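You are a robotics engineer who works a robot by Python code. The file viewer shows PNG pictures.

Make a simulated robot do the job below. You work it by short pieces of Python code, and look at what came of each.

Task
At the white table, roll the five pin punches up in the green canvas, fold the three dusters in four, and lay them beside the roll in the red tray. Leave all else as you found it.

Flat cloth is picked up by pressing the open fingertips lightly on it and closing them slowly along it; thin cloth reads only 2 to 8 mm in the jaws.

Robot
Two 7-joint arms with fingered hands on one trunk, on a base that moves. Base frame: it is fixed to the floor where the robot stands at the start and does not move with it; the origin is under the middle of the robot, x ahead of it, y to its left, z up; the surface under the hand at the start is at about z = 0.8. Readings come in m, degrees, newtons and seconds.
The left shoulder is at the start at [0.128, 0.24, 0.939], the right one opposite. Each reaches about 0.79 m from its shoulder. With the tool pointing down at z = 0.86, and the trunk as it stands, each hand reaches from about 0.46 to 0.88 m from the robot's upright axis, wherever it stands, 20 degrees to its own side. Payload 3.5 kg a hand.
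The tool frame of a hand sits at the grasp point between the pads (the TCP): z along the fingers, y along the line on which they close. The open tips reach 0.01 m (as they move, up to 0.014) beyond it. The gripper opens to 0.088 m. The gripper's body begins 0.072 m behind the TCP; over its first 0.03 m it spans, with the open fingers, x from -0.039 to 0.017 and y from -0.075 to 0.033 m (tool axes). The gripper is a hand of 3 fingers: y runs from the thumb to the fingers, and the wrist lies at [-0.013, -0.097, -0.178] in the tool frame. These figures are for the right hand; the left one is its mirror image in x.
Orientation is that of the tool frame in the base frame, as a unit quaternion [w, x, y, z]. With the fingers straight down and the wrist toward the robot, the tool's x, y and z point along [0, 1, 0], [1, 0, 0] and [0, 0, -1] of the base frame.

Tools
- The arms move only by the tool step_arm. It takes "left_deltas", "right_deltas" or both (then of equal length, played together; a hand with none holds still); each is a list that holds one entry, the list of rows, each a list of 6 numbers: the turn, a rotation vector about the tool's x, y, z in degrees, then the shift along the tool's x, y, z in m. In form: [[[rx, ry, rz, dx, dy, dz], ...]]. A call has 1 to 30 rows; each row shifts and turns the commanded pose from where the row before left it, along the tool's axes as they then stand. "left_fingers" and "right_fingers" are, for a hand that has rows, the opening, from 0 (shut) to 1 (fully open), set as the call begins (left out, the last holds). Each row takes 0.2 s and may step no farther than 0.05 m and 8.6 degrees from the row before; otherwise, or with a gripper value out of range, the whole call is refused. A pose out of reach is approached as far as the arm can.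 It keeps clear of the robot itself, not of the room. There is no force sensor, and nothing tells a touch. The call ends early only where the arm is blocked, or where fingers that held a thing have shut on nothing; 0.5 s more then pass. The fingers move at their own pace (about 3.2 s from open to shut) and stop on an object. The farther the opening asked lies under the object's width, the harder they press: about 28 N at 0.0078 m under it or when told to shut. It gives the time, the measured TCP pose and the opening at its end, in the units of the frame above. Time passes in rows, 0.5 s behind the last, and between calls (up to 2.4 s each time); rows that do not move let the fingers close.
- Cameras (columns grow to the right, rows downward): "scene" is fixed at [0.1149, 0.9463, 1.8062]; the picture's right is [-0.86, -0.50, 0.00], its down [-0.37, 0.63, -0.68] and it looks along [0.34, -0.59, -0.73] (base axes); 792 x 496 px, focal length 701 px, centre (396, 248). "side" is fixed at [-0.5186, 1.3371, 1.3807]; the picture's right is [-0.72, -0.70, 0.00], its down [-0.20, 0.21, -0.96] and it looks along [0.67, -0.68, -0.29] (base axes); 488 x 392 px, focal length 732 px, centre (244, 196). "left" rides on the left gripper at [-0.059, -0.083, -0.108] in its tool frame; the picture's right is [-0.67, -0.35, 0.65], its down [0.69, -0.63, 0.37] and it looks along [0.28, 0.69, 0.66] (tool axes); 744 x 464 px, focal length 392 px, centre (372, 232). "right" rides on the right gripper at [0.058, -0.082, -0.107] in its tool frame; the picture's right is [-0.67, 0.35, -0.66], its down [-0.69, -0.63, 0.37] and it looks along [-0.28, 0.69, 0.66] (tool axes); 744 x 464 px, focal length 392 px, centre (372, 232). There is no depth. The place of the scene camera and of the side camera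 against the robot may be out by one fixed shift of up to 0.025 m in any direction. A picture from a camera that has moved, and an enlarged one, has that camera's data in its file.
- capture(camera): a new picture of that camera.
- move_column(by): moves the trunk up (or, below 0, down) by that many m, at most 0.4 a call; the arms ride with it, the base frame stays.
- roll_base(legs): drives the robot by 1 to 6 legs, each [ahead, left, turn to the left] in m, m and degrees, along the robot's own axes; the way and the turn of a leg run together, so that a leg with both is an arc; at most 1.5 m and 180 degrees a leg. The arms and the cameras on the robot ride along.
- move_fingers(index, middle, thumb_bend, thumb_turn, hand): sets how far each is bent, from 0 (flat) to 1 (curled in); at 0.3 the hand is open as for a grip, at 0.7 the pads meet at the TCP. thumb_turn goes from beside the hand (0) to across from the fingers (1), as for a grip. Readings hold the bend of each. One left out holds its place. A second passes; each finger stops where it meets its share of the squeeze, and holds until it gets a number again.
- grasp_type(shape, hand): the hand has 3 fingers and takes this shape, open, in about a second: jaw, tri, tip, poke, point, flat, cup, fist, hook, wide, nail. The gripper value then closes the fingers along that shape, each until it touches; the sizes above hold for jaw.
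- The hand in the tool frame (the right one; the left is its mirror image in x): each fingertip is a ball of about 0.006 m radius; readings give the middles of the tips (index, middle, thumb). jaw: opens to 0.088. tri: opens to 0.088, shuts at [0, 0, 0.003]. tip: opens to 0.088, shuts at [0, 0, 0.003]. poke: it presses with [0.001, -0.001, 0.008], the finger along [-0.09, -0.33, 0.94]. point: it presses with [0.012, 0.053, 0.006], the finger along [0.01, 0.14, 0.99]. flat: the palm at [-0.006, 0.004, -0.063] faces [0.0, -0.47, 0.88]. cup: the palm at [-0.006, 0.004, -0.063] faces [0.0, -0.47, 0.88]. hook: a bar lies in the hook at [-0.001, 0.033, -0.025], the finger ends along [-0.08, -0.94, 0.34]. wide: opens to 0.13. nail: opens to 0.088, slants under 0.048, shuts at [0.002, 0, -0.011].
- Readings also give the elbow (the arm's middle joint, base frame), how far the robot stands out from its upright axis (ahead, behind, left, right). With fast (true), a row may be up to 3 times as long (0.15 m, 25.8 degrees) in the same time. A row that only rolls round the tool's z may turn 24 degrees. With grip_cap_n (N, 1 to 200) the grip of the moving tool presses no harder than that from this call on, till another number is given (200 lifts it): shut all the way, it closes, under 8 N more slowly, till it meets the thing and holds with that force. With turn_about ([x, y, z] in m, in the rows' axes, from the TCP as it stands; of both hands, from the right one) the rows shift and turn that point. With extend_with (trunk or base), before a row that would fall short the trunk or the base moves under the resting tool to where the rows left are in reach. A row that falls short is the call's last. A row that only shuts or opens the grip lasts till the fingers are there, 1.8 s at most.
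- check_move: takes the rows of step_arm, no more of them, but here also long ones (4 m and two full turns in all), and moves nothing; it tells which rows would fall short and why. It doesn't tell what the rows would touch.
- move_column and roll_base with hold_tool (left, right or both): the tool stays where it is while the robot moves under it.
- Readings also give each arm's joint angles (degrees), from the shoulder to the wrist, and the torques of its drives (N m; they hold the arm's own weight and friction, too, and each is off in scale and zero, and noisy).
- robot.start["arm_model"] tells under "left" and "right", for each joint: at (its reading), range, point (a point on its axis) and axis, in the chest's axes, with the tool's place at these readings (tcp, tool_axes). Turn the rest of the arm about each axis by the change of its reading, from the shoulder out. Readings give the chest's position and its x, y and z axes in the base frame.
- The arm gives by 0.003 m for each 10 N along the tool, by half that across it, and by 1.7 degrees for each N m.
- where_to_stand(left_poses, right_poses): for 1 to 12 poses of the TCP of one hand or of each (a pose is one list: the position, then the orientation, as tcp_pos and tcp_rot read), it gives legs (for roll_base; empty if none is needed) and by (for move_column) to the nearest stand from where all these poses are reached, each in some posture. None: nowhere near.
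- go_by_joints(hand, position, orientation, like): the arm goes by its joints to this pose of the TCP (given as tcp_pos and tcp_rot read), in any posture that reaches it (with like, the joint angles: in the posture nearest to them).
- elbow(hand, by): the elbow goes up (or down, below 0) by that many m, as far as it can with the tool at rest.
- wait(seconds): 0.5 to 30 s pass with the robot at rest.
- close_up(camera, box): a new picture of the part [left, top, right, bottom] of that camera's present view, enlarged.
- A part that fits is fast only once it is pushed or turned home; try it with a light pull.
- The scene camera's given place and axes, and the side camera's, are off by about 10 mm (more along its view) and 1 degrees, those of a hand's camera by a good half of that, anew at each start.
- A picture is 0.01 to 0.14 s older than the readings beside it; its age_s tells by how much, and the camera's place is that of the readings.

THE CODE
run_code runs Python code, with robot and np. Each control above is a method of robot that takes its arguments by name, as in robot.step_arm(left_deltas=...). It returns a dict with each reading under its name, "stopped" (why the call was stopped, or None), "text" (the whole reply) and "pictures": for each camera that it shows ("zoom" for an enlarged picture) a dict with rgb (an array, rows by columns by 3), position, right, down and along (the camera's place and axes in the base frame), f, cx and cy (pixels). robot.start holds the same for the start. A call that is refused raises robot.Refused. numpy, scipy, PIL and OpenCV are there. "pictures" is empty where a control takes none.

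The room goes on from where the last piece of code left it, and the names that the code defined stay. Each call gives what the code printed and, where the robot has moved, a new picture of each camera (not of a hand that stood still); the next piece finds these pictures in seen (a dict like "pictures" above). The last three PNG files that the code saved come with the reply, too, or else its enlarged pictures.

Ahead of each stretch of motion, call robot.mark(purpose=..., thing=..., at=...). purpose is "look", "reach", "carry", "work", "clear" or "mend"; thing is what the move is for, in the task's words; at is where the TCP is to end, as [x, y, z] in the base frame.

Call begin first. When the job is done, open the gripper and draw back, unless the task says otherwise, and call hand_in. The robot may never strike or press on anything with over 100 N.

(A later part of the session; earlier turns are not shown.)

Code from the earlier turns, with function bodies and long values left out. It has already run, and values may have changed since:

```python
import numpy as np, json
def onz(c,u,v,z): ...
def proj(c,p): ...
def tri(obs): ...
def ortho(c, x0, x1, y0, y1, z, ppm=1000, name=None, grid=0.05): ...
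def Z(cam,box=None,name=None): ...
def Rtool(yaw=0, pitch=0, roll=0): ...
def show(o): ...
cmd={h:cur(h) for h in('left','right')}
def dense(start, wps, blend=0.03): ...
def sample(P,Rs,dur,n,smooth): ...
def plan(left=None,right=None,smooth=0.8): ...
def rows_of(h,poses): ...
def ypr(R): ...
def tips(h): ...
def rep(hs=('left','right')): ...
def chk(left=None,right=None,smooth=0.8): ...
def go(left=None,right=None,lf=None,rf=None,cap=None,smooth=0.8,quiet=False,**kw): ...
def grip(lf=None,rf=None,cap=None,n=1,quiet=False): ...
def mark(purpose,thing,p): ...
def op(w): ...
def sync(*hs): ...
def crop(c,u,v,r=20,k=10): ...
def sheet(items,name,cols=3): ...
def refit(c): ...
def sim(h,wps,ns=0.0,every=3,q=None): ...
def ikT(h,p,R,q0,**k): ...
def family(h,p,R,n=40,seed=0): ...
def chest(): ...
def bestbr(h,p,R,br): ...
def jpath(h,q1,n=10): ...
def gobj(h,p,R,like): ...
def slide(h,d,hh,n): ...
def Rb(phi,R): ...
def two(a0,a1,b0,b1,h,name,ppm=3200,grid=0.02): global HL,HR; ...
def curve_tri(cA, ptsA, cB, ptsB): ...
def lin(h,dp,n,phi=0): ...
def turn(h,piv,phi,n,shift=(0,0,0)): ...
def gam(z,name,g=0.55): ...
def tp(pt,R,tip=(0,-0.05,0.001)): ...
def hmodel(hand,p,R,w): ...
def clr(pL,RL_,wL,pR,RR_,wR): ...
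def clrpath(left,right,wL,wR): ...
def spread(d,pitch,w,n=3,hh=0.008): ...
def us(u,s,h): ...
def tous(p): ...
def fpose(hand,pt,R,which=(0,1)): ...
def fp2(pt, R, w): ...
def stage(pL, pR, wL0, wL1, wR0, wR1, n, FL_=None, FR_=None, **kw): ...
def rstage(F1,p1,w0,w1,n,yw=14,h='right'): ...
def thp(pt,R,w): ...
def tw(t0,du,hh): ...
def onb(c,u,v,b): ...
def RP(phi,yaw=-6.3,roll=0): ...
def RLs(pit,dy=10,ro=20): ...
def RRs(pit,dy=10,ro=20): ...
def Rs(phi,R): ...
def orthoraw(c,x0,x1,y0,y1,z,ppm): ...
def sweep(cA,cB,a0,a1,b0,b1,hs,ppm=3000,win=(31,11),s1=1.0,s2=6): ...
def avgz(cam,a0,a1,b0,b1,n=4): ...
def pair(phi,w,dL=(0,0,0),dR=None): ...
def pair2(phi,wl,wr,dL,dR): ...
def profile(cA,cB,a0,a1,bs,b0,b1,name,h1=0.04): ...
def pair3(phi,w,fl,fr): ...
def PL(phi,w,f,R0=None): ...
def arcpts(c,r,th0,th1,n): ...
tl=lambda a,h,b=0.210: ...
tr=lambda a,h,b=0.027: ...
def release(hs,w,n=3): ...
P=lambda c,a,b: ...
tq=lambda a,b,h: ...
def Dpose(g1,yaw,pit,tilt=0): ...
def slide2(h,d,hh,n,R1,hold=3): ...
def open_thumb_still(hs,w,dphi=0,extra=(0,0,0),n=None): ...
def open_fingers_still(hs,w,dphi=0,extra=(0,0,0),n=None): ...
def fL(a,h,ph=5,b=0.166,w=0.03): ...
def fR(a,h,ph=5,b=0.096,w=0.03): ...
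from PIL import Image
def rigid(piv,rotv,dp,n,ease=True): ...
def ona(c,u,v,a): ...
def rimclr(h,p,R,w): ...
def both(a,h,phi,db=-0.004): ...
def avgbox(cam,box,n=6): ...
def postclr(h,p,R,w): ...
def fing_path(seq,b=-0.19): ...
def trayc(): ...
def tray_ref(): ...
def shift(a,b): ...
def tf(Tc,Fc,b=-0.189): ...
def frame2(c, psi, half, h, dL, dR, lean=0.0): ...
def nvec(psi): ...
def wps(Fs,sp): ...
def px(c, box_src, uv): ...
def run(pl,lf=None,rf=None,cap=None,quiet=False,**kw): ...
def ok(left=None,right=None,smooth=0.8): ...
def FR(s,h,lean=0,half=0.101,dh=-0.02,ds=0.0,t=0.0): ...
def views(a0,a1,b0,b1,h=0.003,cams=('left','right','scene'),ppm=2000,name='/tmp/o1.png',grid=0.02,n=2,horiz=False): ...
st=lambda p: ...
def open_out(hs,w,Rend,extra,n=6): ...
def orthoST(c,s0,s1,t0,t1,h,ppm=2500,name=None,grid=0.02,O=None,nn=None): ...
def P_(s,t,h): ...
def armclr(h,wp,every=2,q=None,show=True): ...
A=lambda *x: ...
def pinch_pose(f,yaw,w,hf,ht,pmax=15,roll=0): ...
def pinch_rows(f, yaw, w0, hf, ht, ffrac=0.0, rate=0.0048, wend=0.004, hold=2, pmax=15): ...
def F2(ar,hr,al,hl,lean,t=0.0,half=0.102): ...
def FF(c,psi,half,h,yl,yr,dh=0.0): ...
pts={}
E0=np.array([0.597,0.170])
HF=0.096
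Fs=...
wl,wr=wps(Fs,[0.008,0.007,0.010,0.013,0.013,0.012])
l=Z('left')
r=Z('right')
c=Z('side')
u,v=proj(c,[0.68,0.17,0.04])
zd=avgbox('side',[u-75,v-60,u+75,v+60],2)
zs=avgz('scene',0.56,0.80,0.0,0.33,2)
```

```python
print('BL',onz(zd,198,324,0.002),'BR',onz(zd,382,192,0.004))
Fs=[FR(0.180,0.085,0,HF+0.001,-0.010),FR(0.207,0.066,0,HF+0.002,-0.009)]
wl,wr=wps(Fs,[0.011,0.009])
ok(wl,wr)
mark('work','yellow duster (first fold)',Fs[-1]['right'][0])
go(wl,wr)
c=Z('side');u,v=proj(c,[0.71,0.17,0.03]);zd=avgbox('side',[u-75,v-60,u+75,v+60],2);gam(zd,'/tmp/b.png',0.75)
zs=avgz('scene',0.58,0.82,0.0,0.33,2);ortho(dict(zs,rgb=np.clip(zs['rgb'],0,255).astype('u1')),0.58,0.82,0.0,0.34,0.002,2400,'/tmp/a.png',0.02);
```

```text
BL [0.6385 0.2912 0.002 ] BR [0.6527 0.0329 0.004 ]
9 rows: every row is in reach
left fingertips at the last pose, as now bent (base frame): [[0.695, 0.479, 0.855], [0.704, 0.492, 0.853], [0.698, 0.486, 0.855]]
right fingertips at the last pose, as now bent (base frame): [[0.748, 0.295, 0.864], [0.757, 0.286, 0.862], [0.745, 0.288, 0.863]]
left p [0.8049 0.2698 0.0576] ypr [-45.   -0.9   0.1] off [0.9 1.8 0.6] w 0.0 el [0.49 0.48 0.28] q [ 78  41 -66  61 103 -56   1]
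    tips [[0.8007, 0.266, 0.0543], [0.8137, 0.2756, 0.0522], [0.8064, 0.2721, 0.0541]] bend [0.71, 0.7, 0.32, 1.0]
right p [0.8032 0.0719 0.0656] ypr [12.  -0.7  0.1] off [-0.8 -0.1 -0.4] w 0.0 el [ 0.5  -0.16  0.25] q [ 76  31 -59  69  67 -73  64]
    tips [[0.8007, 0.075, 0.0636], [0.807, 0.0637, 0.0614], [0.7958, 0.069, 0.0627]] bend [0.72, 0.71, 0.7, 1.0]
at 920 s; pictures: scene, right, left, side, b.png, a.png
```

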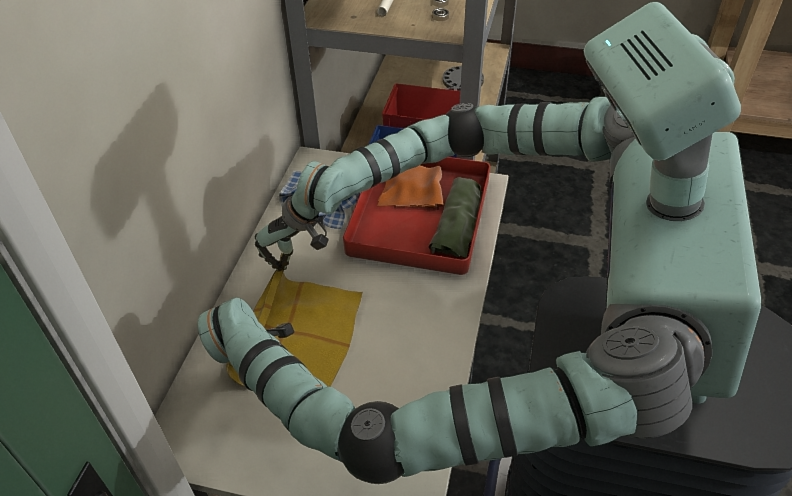

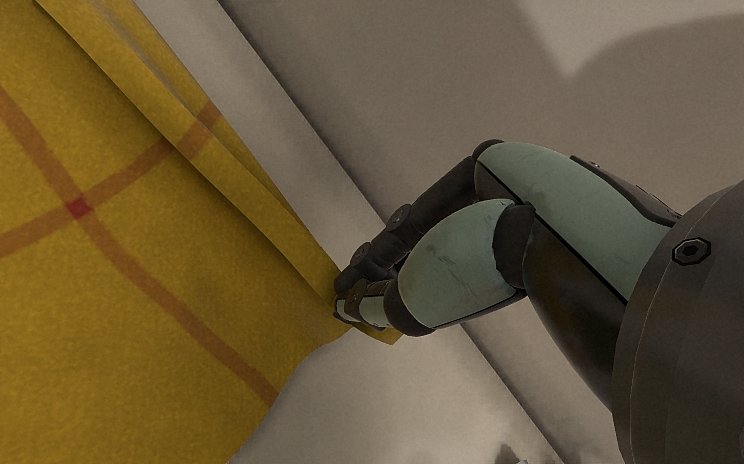

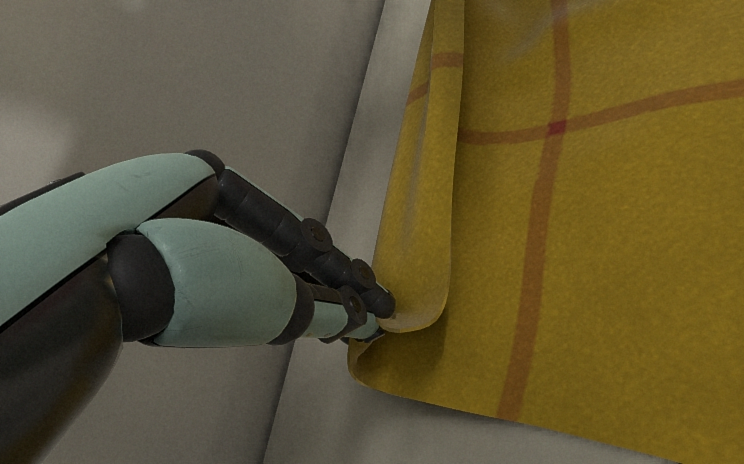

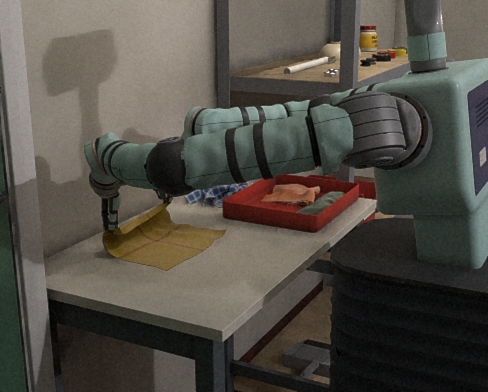

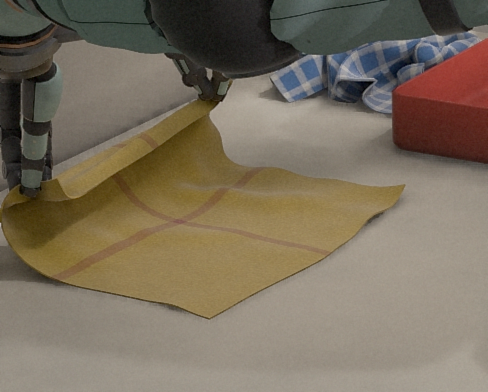

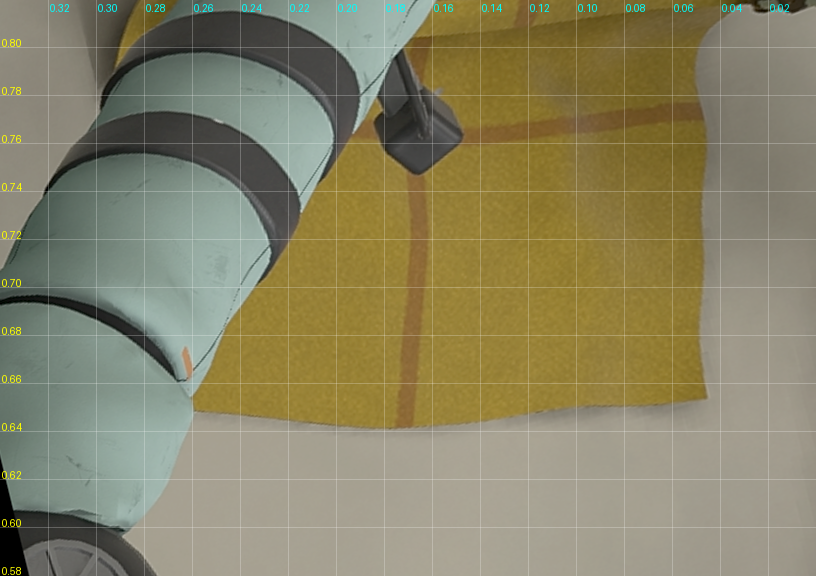

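```python
print('BL',onz(zd,208,318,0.002),'BR',onz(zd,404,185,0.008))
def F2(ar,hr,al,hl,lean,t=0.0,half=0.102): return FR(ar-E0[0],hr,lean,half,hl-hr,al-ar,t)
Fs=[F2(0.772,0.086,0.774,0.077,0,0,0.098),F2(0.733,0.084,0.738,0.075,2,0,0.098),F2(0.702,0.064,0.710,0.058,5,0,0.098),F2(0.684,0.042,0.693,0.039,7,0,0.098)]
wl,wr=wps(Fs,[0.012,0.013,0.012,0.009])
ok(wl,wr)
mark('work','yellow duster (first fold)',Fs[-1]['right'][0])
go(wl,wr)
l=Z('left');r=Z('right');zs=avgz('scene',0.60,0.82,0.02,0.33,2)
ims=[np.array(ortho(dict(c,rgb=np.clip(c['rgb'],0,255).astype('u1')),0.61,0.80,0.01,0.33,0.004,2700,None,0.02)) for c in (zs,l,r)]
Image.fromarray(np.vstack(ims)).save('/tmp/a.png')
c=Z('side');u,v=proj(c,[0.70,0.19,0.02]);zd=avgbox('side',[u-62,v-50,u+62,v+50],2);gam(zd,'/tmp/b.png',0.7)
```

```text
BL [0.6523 0.2991 0.002 ] BR [0.6563 0.0462 0.008 ]
14 rows: every row is in reach
left fingertips at the last pose, as now bent (base frame): [[0.588, 0.447, 0.837], [0.597, 0.46, 0.834], [0.591, 0.455, 0.836]]
right fingertips at the last pose, as now bent (base frame): [[0.632, 0.262, 0.84], [0.641, 0.252, 0.837], [0.629, 0.255, 0.84]]
left p [0.6942 0.2701 0.0397] ypr [-45.2  -5.6  -4.7] off [1.2 2.1 0.7] w 0.0 el [0.46 0.55 0.29] q [ 74  55 -73  91  95 -54  23]
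    tips [[0.6902, 0.2659, 0.0374], [0.7023, 0.2772, 0.033], [0.6953, 0.2724, 0.0361]] bend [0.71, 0.7, 0.32, 1.0]
right p [0.6827 0.0717 0.0413] ypr [11.9 -7.4  1.4] off [-1.3 -0.3 -0.7] w 0.0 el [ 0.48 -0.21  0.23] q [ 68  40 -62  98  71 -88  85]
    tips [[0.68, 0.0748, 0.0396], [0.6859, 0.0635, 0.0367], [0.675, 0.0688, 0.0393]] bend [0.72, 0.71, 0.7, 1.0]
at 923 s; pictures: scene, right, left, side, a.png, b.png
```

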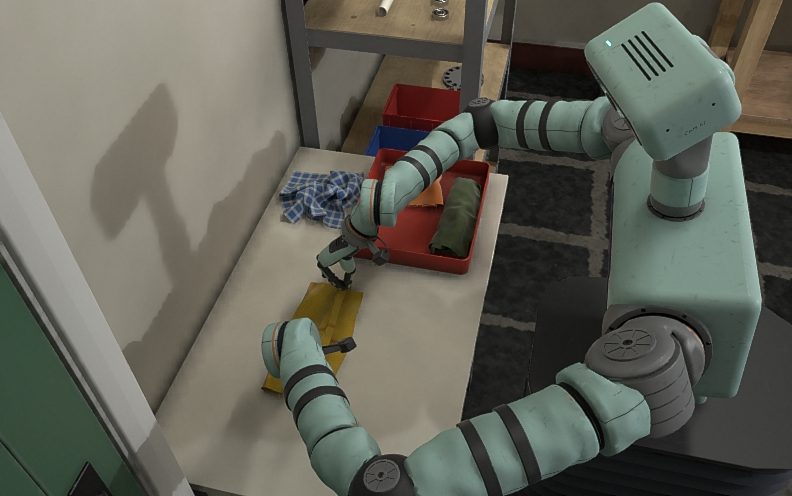

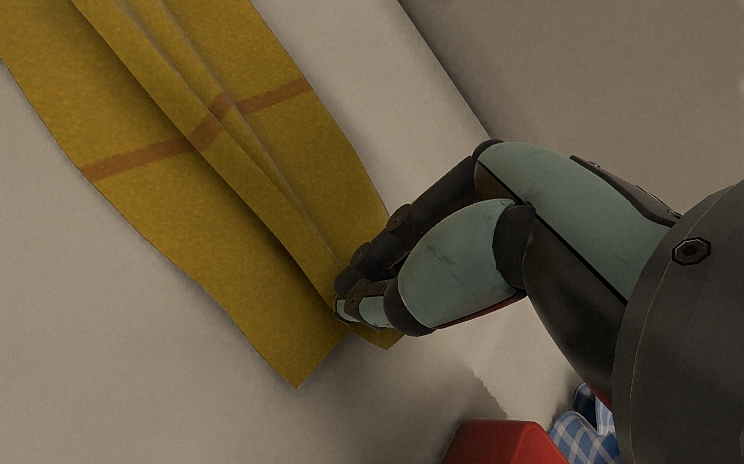

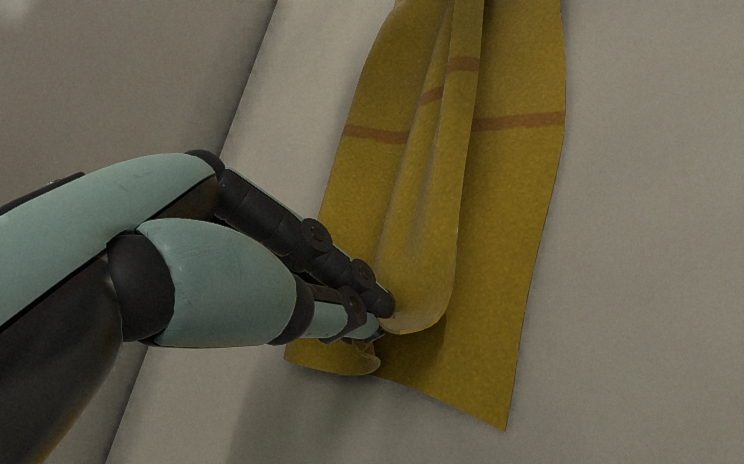

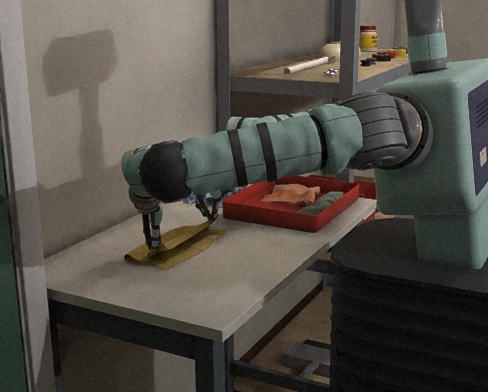

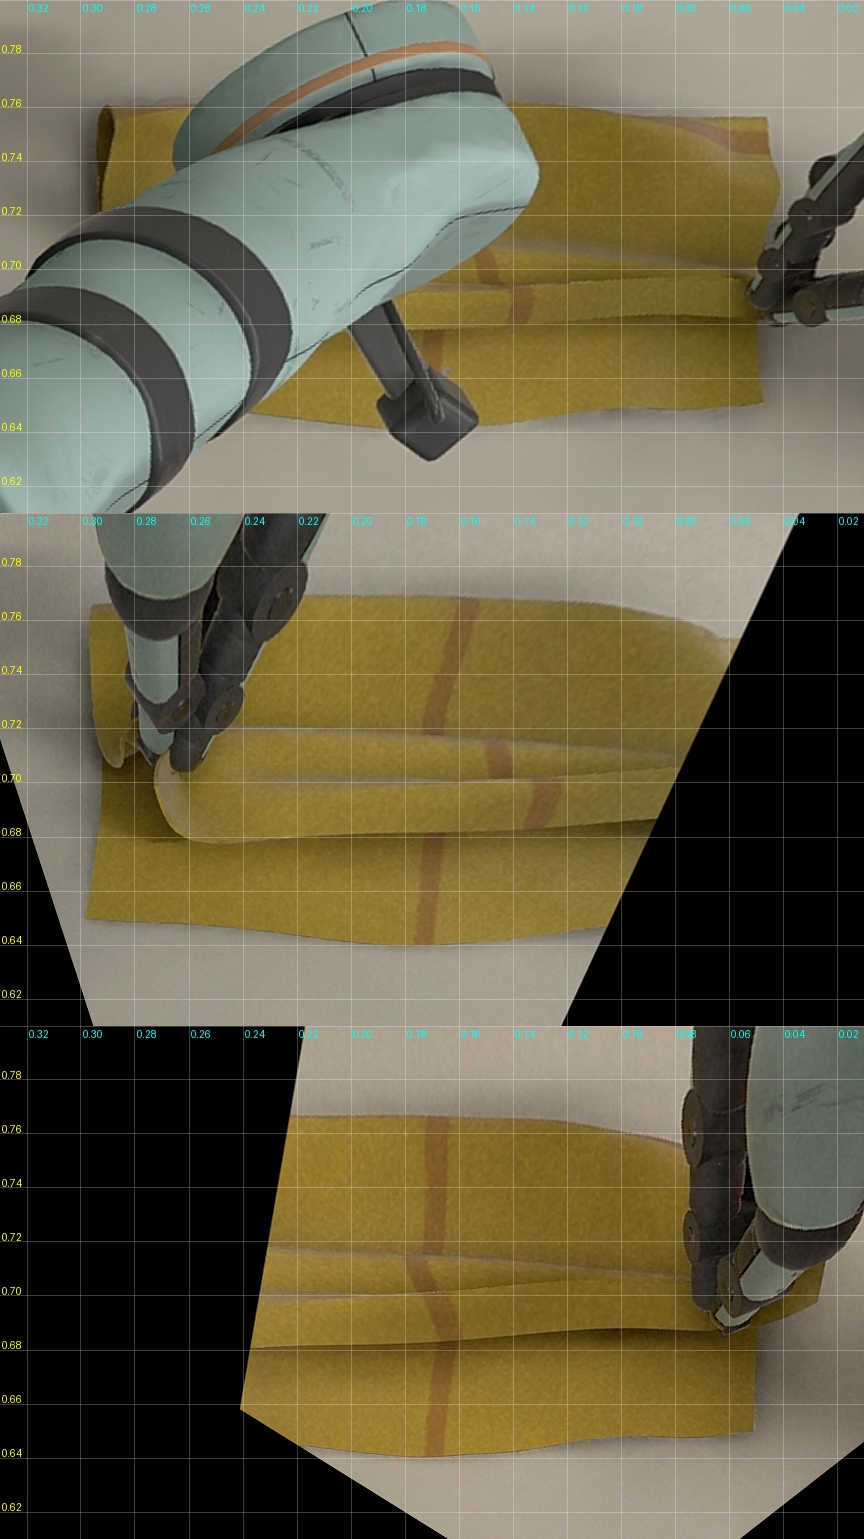

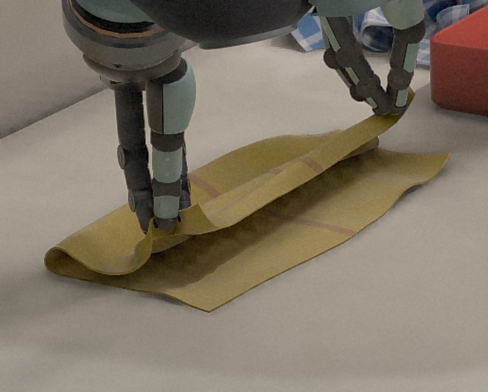

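```python
sync('left','right')
wl=[(A(0.678,0.277,0.032),Rtool(-60,-2,0),0.006),(A(0.670,0.280,0.016),Rtool(-72,0,0),0.005)]
wr=[(A(0.680,0.081,0.032),Rtool(10,-6,0),0.006),(A(0.680,0.084,0.016),Rtool(6,-5,0),0.005)]
ok(wl,wr)
mark('work','yellow duster (first fold)',wr[-1][0])
go(wl,wr)
l=Z('left');r=Z('right');zs=avgz('scene',0.60,0.82,0.02,0.33,2)
ims=[np.array(ortho(dict(c,rgb=np.clip(c['rgb'],0,255).astype('u1')),0.61,0.80,0.01,0.33,0.004,2700,None,0.02)) for c in (zs,l,r)]
Image.fromarray(np.vstack(ims)).save('/tmp/a.png')
c=Z('side');u,v=proj(c,[0.70,0.19,0.02]);zd=avgbox('side',[u-62,v-50,u+62,v+50],2);gam(zd,'/tmp/b.png',0.7)
```

```text
9 rows: every row is in reach
left fingertips at the last pose, as now bent (base frame): [[0.56, 0.452, 0.814], [0.575, 0.46, 0.81], [0.566, 0.457, 0.813]]
right fingertips at the last pose, as now bent (base frame): [[0.626, 0.273, 0.815], [0.635, 0.263, 0.812], [0.623, 0.266, 0.814]]
left p [0.6696 0.2797 0.0167] ypr [-72.   -0.1  -0.4] off [-0.4 -0.3  0.7] w 0.0 el [0.44 0.56 0.26] q [ 65  56 -66  90 111 -54 -20]
    tips [[0.6634, 0.2782, 0.0149], [0.6807, 0.2808, 0.0098], [0.6719, 0.281, 0.0132]] bend [0.72, 0.7, 0.32, 1.0]
right p [0.68   0.0836 0.0166] ypr [ 6.2 -5.3  0.1] off [ 0.  -0.4  0.6] w 0.0 el [ 0.48 -0.2   0.22] q [ 66  36 -64  96  64 -91  94]
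    tips [[0.6777, 0.087, 0.0148], [0.6826, 0.075, 0.0122], [0.6722, 0.0814, 0.0143]] bend [0.72, 0.71, 0.7, 1.0]
at 925 s; pictures: scene, right, left, side, a.png, b.png
```

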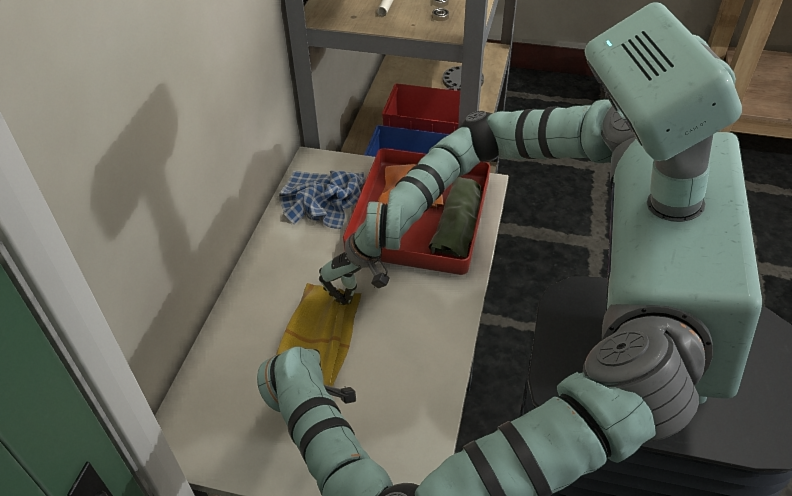

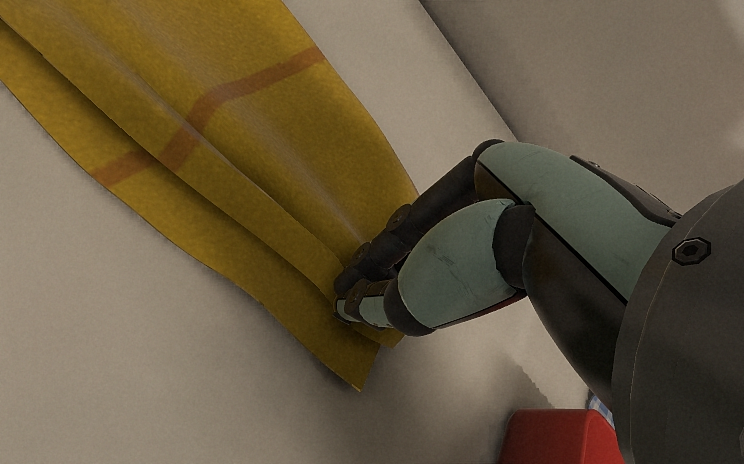

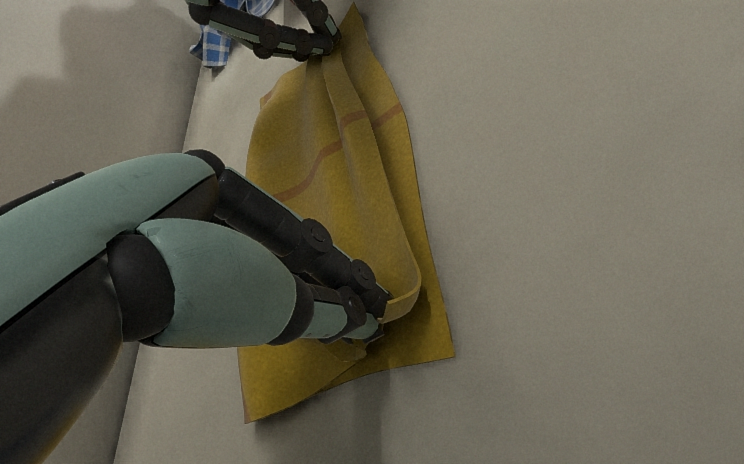

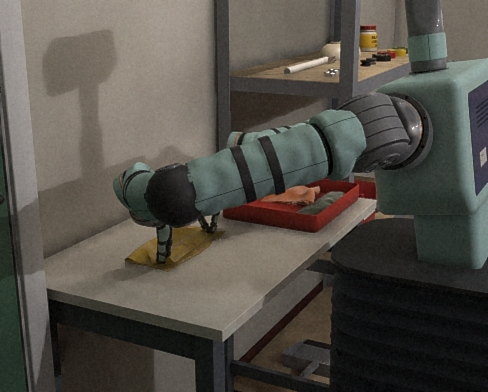

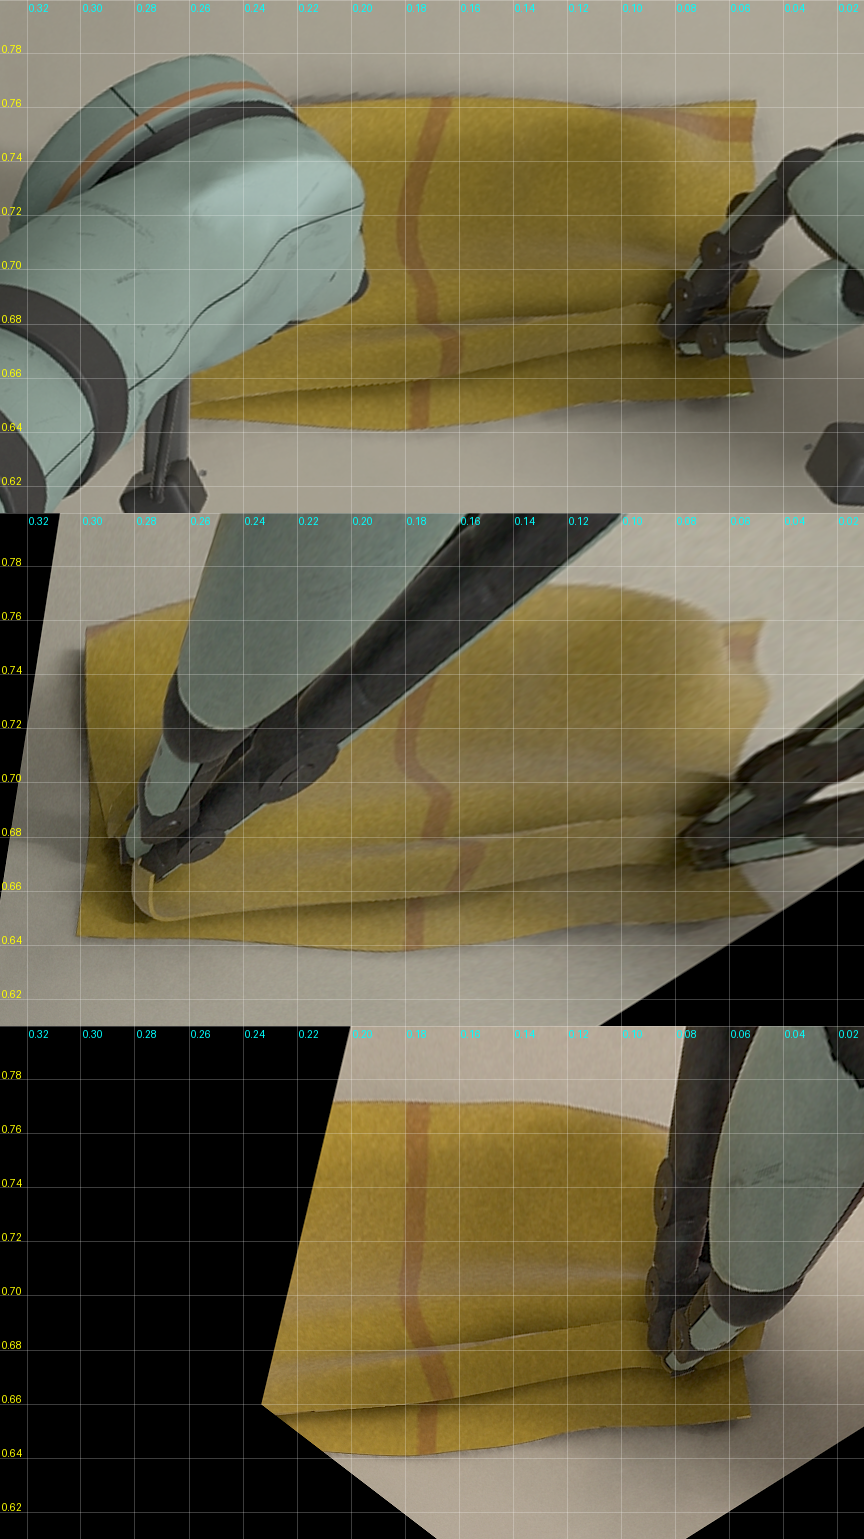

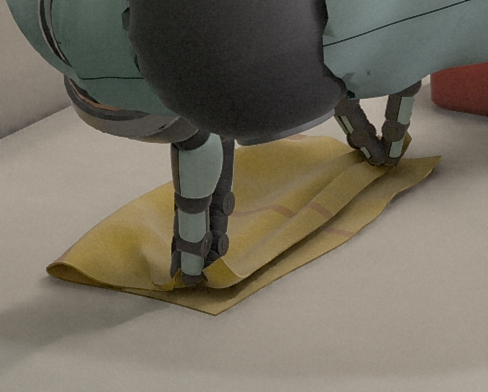

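```python
mark('clear','yellow duster',cmd['right'][0]+A(-0.02,0,0.003))
open_out(['left','right'],0.036,{'left':Rtool(-72,-2,0),'right':Rtool(6,-1,0)},(0,0,0.001),7)
pl_,Rl_=cmd['left'];pr_,Rr_=cmd['right']
wl=[(pl_+A(0,0,0.025),Rl_,0.012),(A(0.66,0.335,0.075),Rtool(-55,0,0),0.02),(A(0.66,0.38,0.09),Rtool(-35,0,0),0.02)]
wr=[(pr_+A(0,0,0.025),Rtool(12,0,0),0.012),(A(0.68,0.13,0.07),Rtool(52,0,0),0.02),(A(0.706,0.176,0.05),Rtool(90,0,0),0.015)]
ok(wl,wr);print(clrpath(wl,wr,0.036,0.078))
mark('reach','yellow duster (middle of the strip)',wr[-1][0])
go(wl,wr,rf=op(0.078))
l=Z('left');r=Z('right');zs=avgz('scene',0.60,0.82,0.02,0.33,2)
ims=[np.array(ortho(dict(c,rgb=np.clip(c['rgb'],0,255).astype('u1')),0.61,0.80,0.01,0.33,0.004,2700,None,0.02)) for c in (zs,l,r)]
Image.fromarray(np.vstack(ims)).save('/tmp/a.png')
c=Z('side');u,v=proj(c,[0.70,0.19,0.02]);zd=avgbox('side',[u-62,v-50,u+62,v+50],2);gam(zd,'/tmp/b.png',0.7)
```

```text
left p [0.6627 0.2996 0.018 ] ypr [-72.   -2.2  -0.1] off [-0.8 -0.2  0.2] w 0.0357 el [0.43 0.57 0.27] q [ 65  58 -66  92 111 -56 -20]
    tips [[0.6651, 0.2752, 0.0136], [0.6785, 0.2794, 0.0139], [0.655, 0.3238, 0.0168]] bend [0.53, 0.53, 0.54, 1.0]
right p [0.6593 0.0814 0.0176] ypr [ 6.2 -1.2  0.2] off [ 0.4 -0.4  0.4] w 0.0353 el [ 0.47 -0.21  0.21] q [ 64  38 -65 104  59 -94 100]
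    tips [[0.6825, 0.0891, 0.0139], [0.6837, 0.0757, 0.0145], [0.6346, 0.0792, 0.0153]] bend [0.54, 0.54, 0.54, 1.0]
15 rows: every row is in reach
left fingertips at the last pose, as now bent (base frame): [[0.549, 0.536, 0.886], [0.553, 0.549, 0.887], [0.504, 0.556, 0.888]]
right fingertips at the last pose, as now bent (base frame): [[0.618, 0.387, 0.847], [0.631, 0.391, 0.847], [0.636, 0.342, 0.847]]
(np.float64(0.104), 6, 6)
left p [0.6594 0.3791 0.0898] ypr [-35.2  -0.3  -0.1] off [-0.6 -0.9 -0.2] w 0.0357 el [0.38 0.63 0.34] q [ 68  78 -68 111  87 -48  32]
    tips [[0.6761, 0.361, 0.0862], [0.6843, 0.3723, 0.0865], [0.6388, 0.3937, 0.0877]] bend [0.53, 0.53, 0.54, 1.0]
right p [0.7065 0.176  0.0506] ypr [90.4  0.   0.3] off [ 0.5 -0.   0.6] w 0.0794 el [ 0.5  -0.12  0.24] q [ 76  22 -57  59 114 -75 -28]
    tips [[0.701, 0.2217, 0.0465], [0.7153, 0.221, 0.047], [0.7067, 0.1298, 0.047]] bend [0.34, 0.35, 0.33, 0.98]
at 931 s; pictures: scene, right, left, side, a.png, b.png
```

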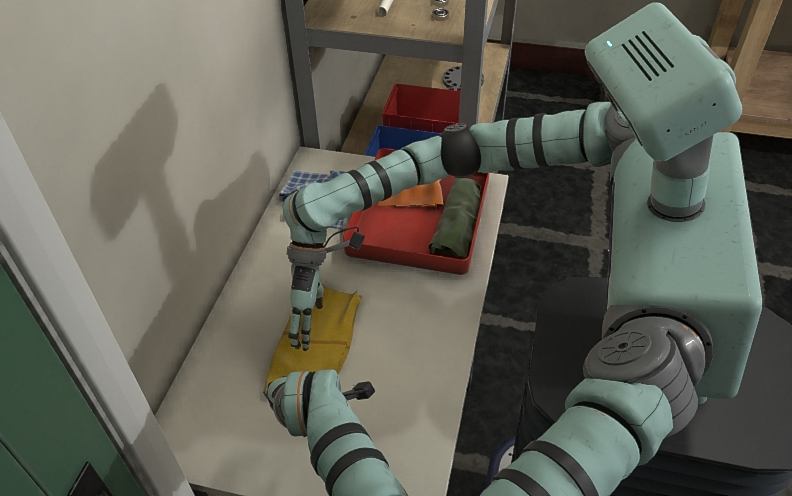

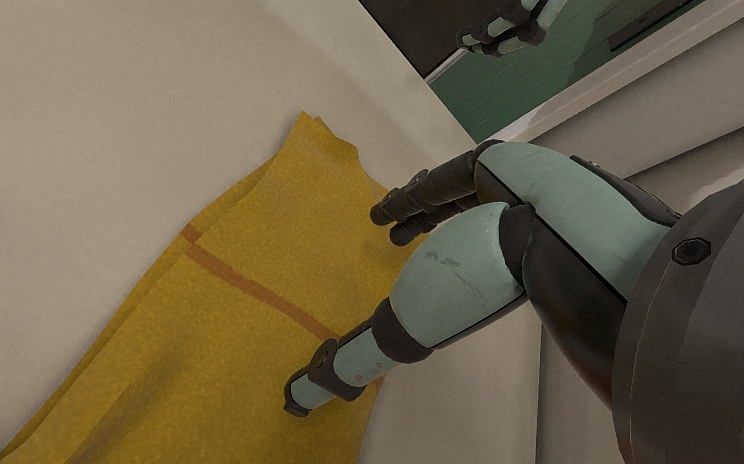

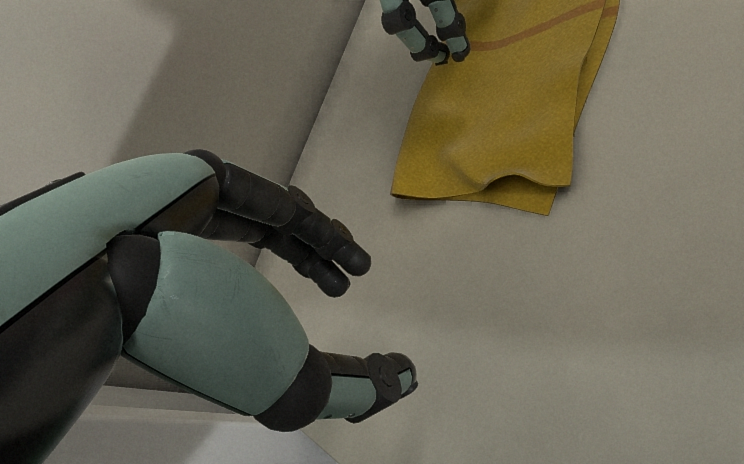

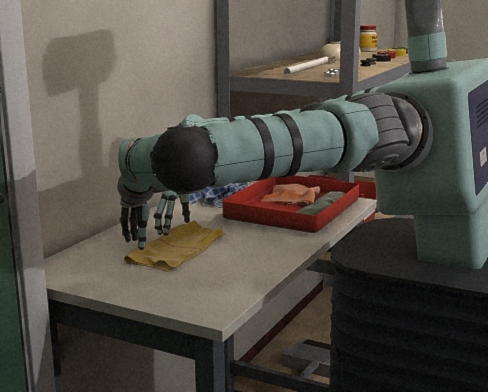

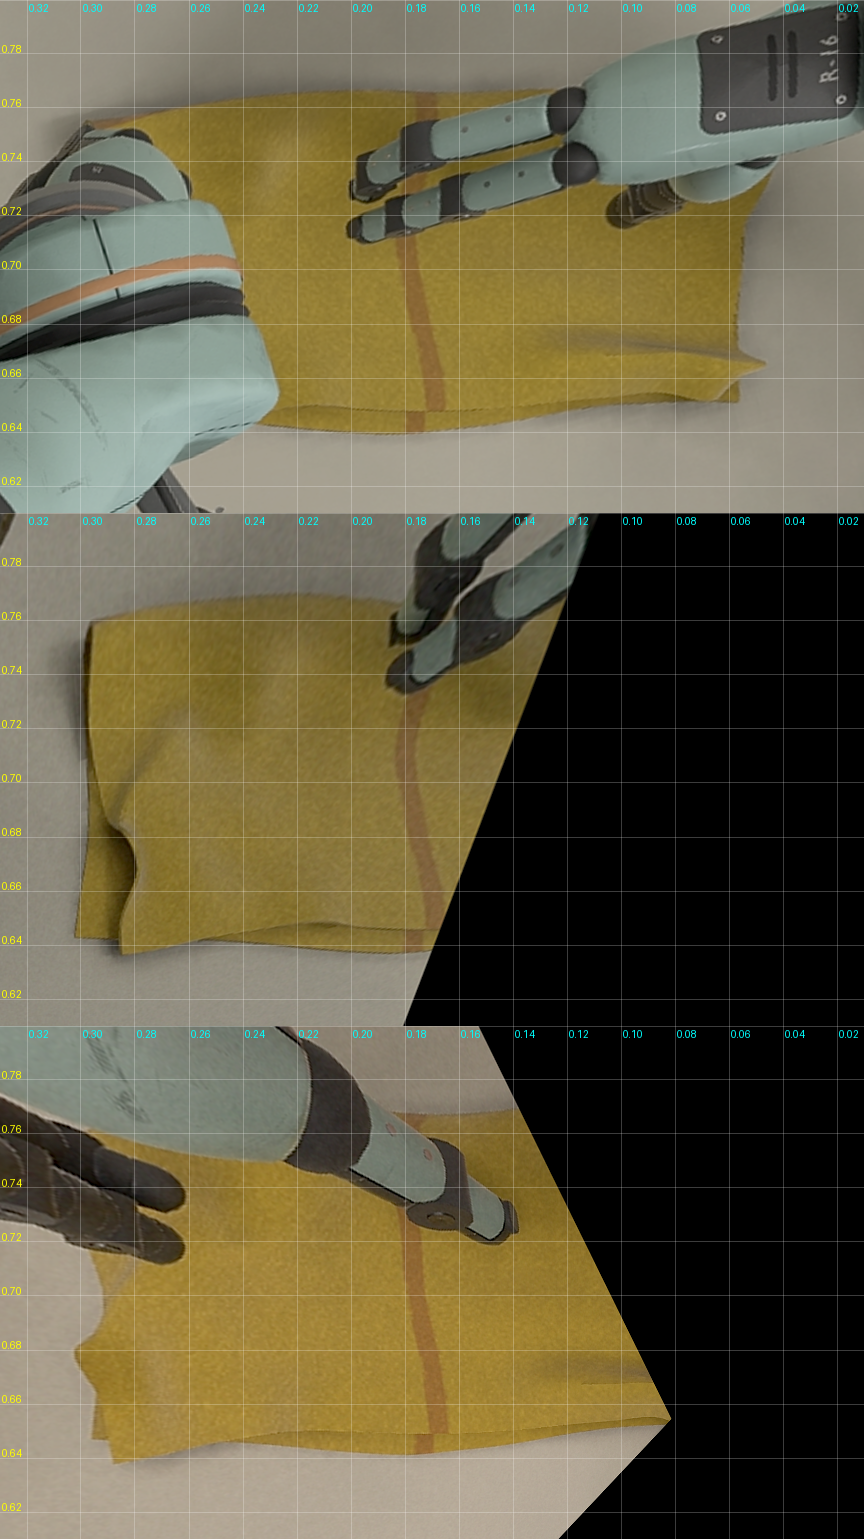

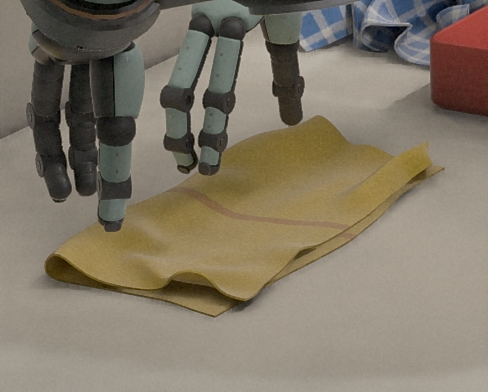

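```python
sync('right');R0=Rtool(92,0.3,0);p0=A(0.704,0.1765,0.0096)
mark('reach','yellow duster (middle of the strip)',p0)
go(right=[(p0+A(0,0,0.008),R0,0.009),(p0,R0,0.004)])
mark('work','yellow duster (second fold)',p0)
rows=[(p0+A(0,0,0.0004*min(1,i/5)),Rtool(92,0.3-0.6*min(1,i/10),0)) for i in range(18)]
run({'right':rows},rf=0,cap=7)
c=Z('side');u,v=proj(c,[0.69,0.176,0.02]);zd=avgbox('side',[u-50,v-40,u+50,v+40],3);gam(zd,'/tmp/b.png',0.7)
l=Z('left');zs=avgz('scene',0.60,0.82,0.02,0.33,2)
ims=[np.array(ortho(dict(c,rgb=np.clip(c['rgb'],0,255).astype('u1')),0.61,0.80,0.01,0.33,0.004,2700,None,0.02)) for c in (zs,l)]
Image.fromarray(np.vstack(ims)).save('/tmp/a.png')
```

```text
right p [0.7044 0.1763 0.01  ] ypr [91.7  0.2 -0.4] off [ 0.4 -0.2  0.4] w 0.0794 el [ 0.5  -0.1   0.22] q [ 73  19 -56  54 112 -73 -35]
    tips [[0.698, 0.2218, 0.0059], [0.7122, 0.2214, 0.0066], [0.7059, 0.1301, 0.0063]] bend [0.34, 0.35, 0.33, 0.98]
right p [0.704  0.1764 0.011 ] ypr [91.7 -0.6 -0.1] off [-0.  -0.1  1. ] w 0.0 el [ 0.5  -0.1   0.22] q [ 73  19 -57  54 112 -74 -34]
    tips [[0.6984, 0.1782, 0.0082], [0.7126, 0.1773, 0.0069], [0.7044, 0.1648, 0.0064]] bend [0.7, 0.71, 0.7, 1.0]
at 940 s; pictures: scene, right, side, b.png, a.png
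```

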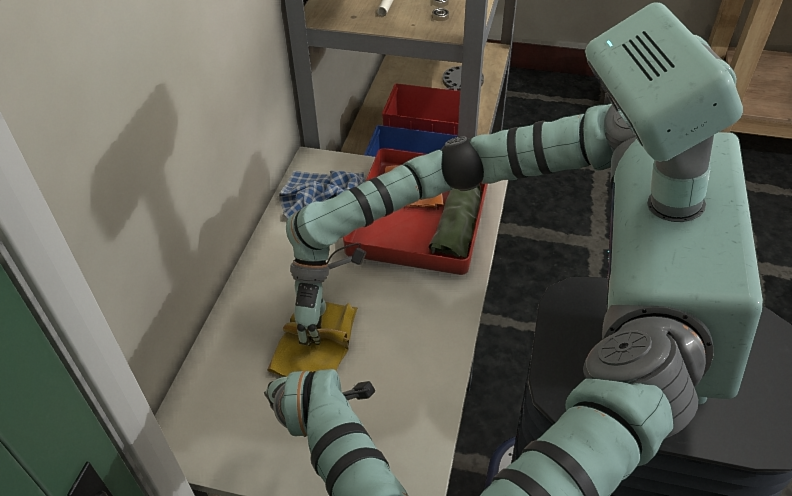

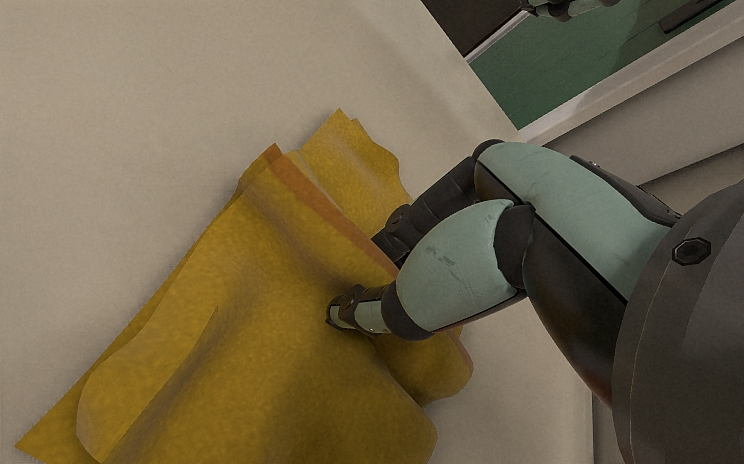

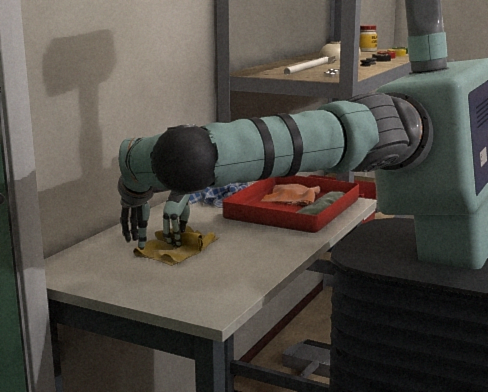

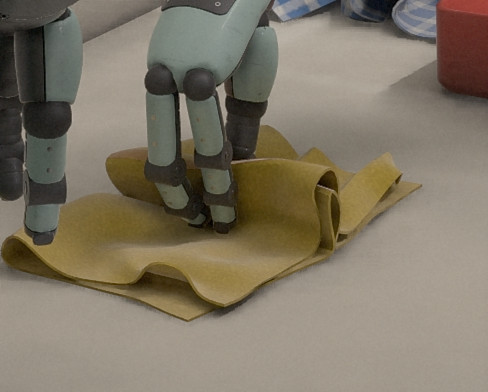

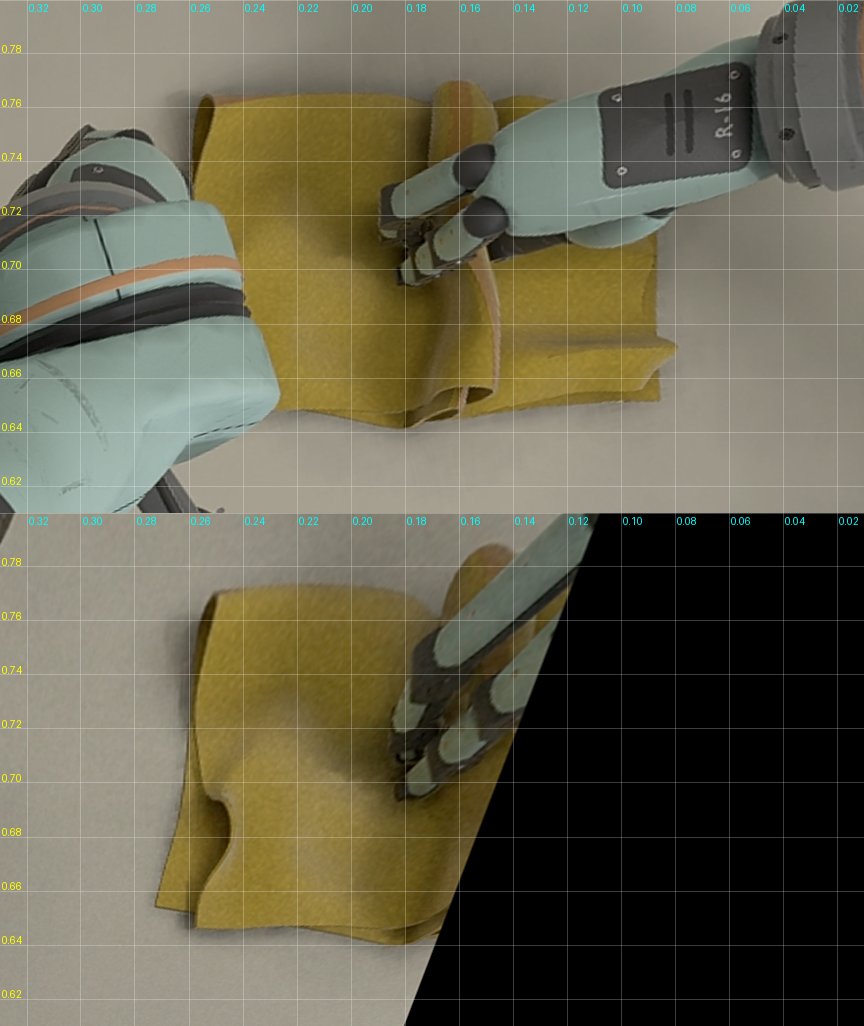

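```python
sync('right')
wr=[(A(0.704,0.1765,0.05),Rtool(92,0,0),0.008),(A(0.702,0.168,0.105),Rtool(85,0,0),0.013),(A(0.695,0.11,0.155),Rtool(52,5,0),0.018),(A(0.688,-0.02,0.17),Rtool(15,20,0),0.022),(A(0.686,-0.112,0.16),Rtool(0,27,0),0.02),(A(0.686,-0.119,0.118),Rtool(0,28,0),0.01)]
rest=[(A(0.668,-0.119,0.102),Rtool(0,29,0),0.007),(A(0.642,-0.119,0.094),Rtool(0,30,0),0.008),(A(0.608,-0.119,0.079),Rtool(0,30,0),0.008),(A(0.582,-0.119,0.057),Rtool(0,28,0),0.007),(A(0.592,-0.119,0.036),Rtool(0,23,0),0.006),(A(0.602,-0.119,0.0225),Rtool(0,16,0),0.005)]
q,o=armclr('right',wr+rest,4);print(o.min(0),o.max(0));ok(None,wr+rest)
print([rimclr('right',p,R,0.0) for p,R,_ in rest])
```

```text
0 [0.7  0.18 0.01] err 0.000 m 41 post 0.215 hand 0.390 [ 74  18 -56  52 113 -74 -35] el [ 0.5  -0.1   0.22] wr [0.72 0.08 0.19]
4 [0.7  0.18 0.04] err 0.000 m 43 post 0.206 hand 0.388 [ 76  20 -56  56 114 -76 -31] el [ 0.5  -0.11  0.24] wr [0.72 0.08 0.22]
8 [0.7  0.17 0.09] err 0.000 m 49 post 0.181 hand 0.380 [ 78  26 -57  66 114 -76 -19] el [ 0.51 -0.13  0.26] wr [0.71 0.07 0.27]
12 [0.7  0.13 0.14] err 0.000 m 56 post 0.110 hand 0.338 [ 78  41 -59  88  98 -66  14] el [ 0.5  -0.2   0.28] wr [0.66 0.03 0.31]
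16 [0.69 0.06 0.16] err 0.000 m 35 post 0.050 hand 0.282 [ 73  56 -58 109  73 -64  53] el [ 0.46 -0.28  0.3 ] wr [ 0.6  -0.03  0.32]
20 [ 0.69 -0.03  0.17] err 0.000 m 21 post 0.058 hand 0.232 [ 62  67 -52 123  52 -73  85] el [ 0.41 -0.33  0.29] wr [ 0.54 -0.08  0.3 ]
24 [ 0.69 -0.1   0.16] err 0.000 m 17 post 0.076 hand 0.187 [ 51  74 -48 127  39 -75  98] el [ 0.36 -0.36  0.29] wr [ 0.52 -0.12  0.28]
28 [ 0.69 -0.12  0.12] err 0.000 m 19 post 0.081 hand 0.177 [ 45  73 -49 125  29 -71 101] el [ 0.35 -0.36  0.27] wr [ 0.52 -0.13  0.24]
32 [ 0.67 -0.12  0.1 ] err 0.000 m 17 post 0.092 hand 0.176 [ 40  73 -50 127  22 -71 104] el [ 0.34 -0.37  0.26] wr [ 0.5  -0.13  0.21]
36 [ 0.64 -0.12  0.09] err 0.000 m 12 post 0.110 hand 0.180 [ 35  74 -50 132  16 -74 108] el [ 0.32 -0.37  0.25] wr [ 0.47 -0.13  0.2 ]
40 [ 0.61 -0.12  0.08] err 0.000 m 8 post 0.127 hand 0.187 [ 30  75 -50 136  11 -76 112] el [ 0.3  -0.38  0.25] wr [ 0.44 -0.13  0.18]
44 [ 0.59 -0.12  0.06] err 0.000 m 6 post 0.139 hand 0.189 [ 26  75 -51 138   9 -77 113] el [ 0.29 -0.38  0.24] wr [ 0.42 -0.13  0.17]
48 [ 0.59 -0.12  0.04] err 0.000 m 9 post 0.132 hand 0.188 [ 28  74 -53 135  13 -75 111] el [ 0.3  -0.38  0.24] wr [ 0.43 -0.13  0.16]
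52 [ 0.6  -0.12  0.02] err 0.000 m 14 post 0.115 hand 0.182 [ 34  73 -54 130  24 -73 105] el [ 0.32 -0.37  0.24] wr [ 0.46 -0.13  0.17]
53 [ 0.6  -0.12  0.02] err 0.000 m 14 post 0.113 hand 0.181 [ 34  73 -55 130  25 -73 105] el [ 0.32 -0.37  0.24] wr [ 0.46 -0.13  0.17]
[0.     6.2604 0.0454 0.176 ] [ 0.     59.761   0.2147  0.39  ]
54 rows: every row is in reach
right fingertips at the last pose, as now bent (base frame): [[0.613, 0.06, 0.818], [0.616, 0.045, 0.816], [0.602, 0.051, 0.813]]
[(np.float64(0.0556), 4), (np.float64(0.0683), 4), (np.float64(0.0631), 12), (np.float64(0.0446), 3), (np.float64(0.0345), 12), (np.float64(0.0377), 12)]
at 940 s; pictures: scene, side
```

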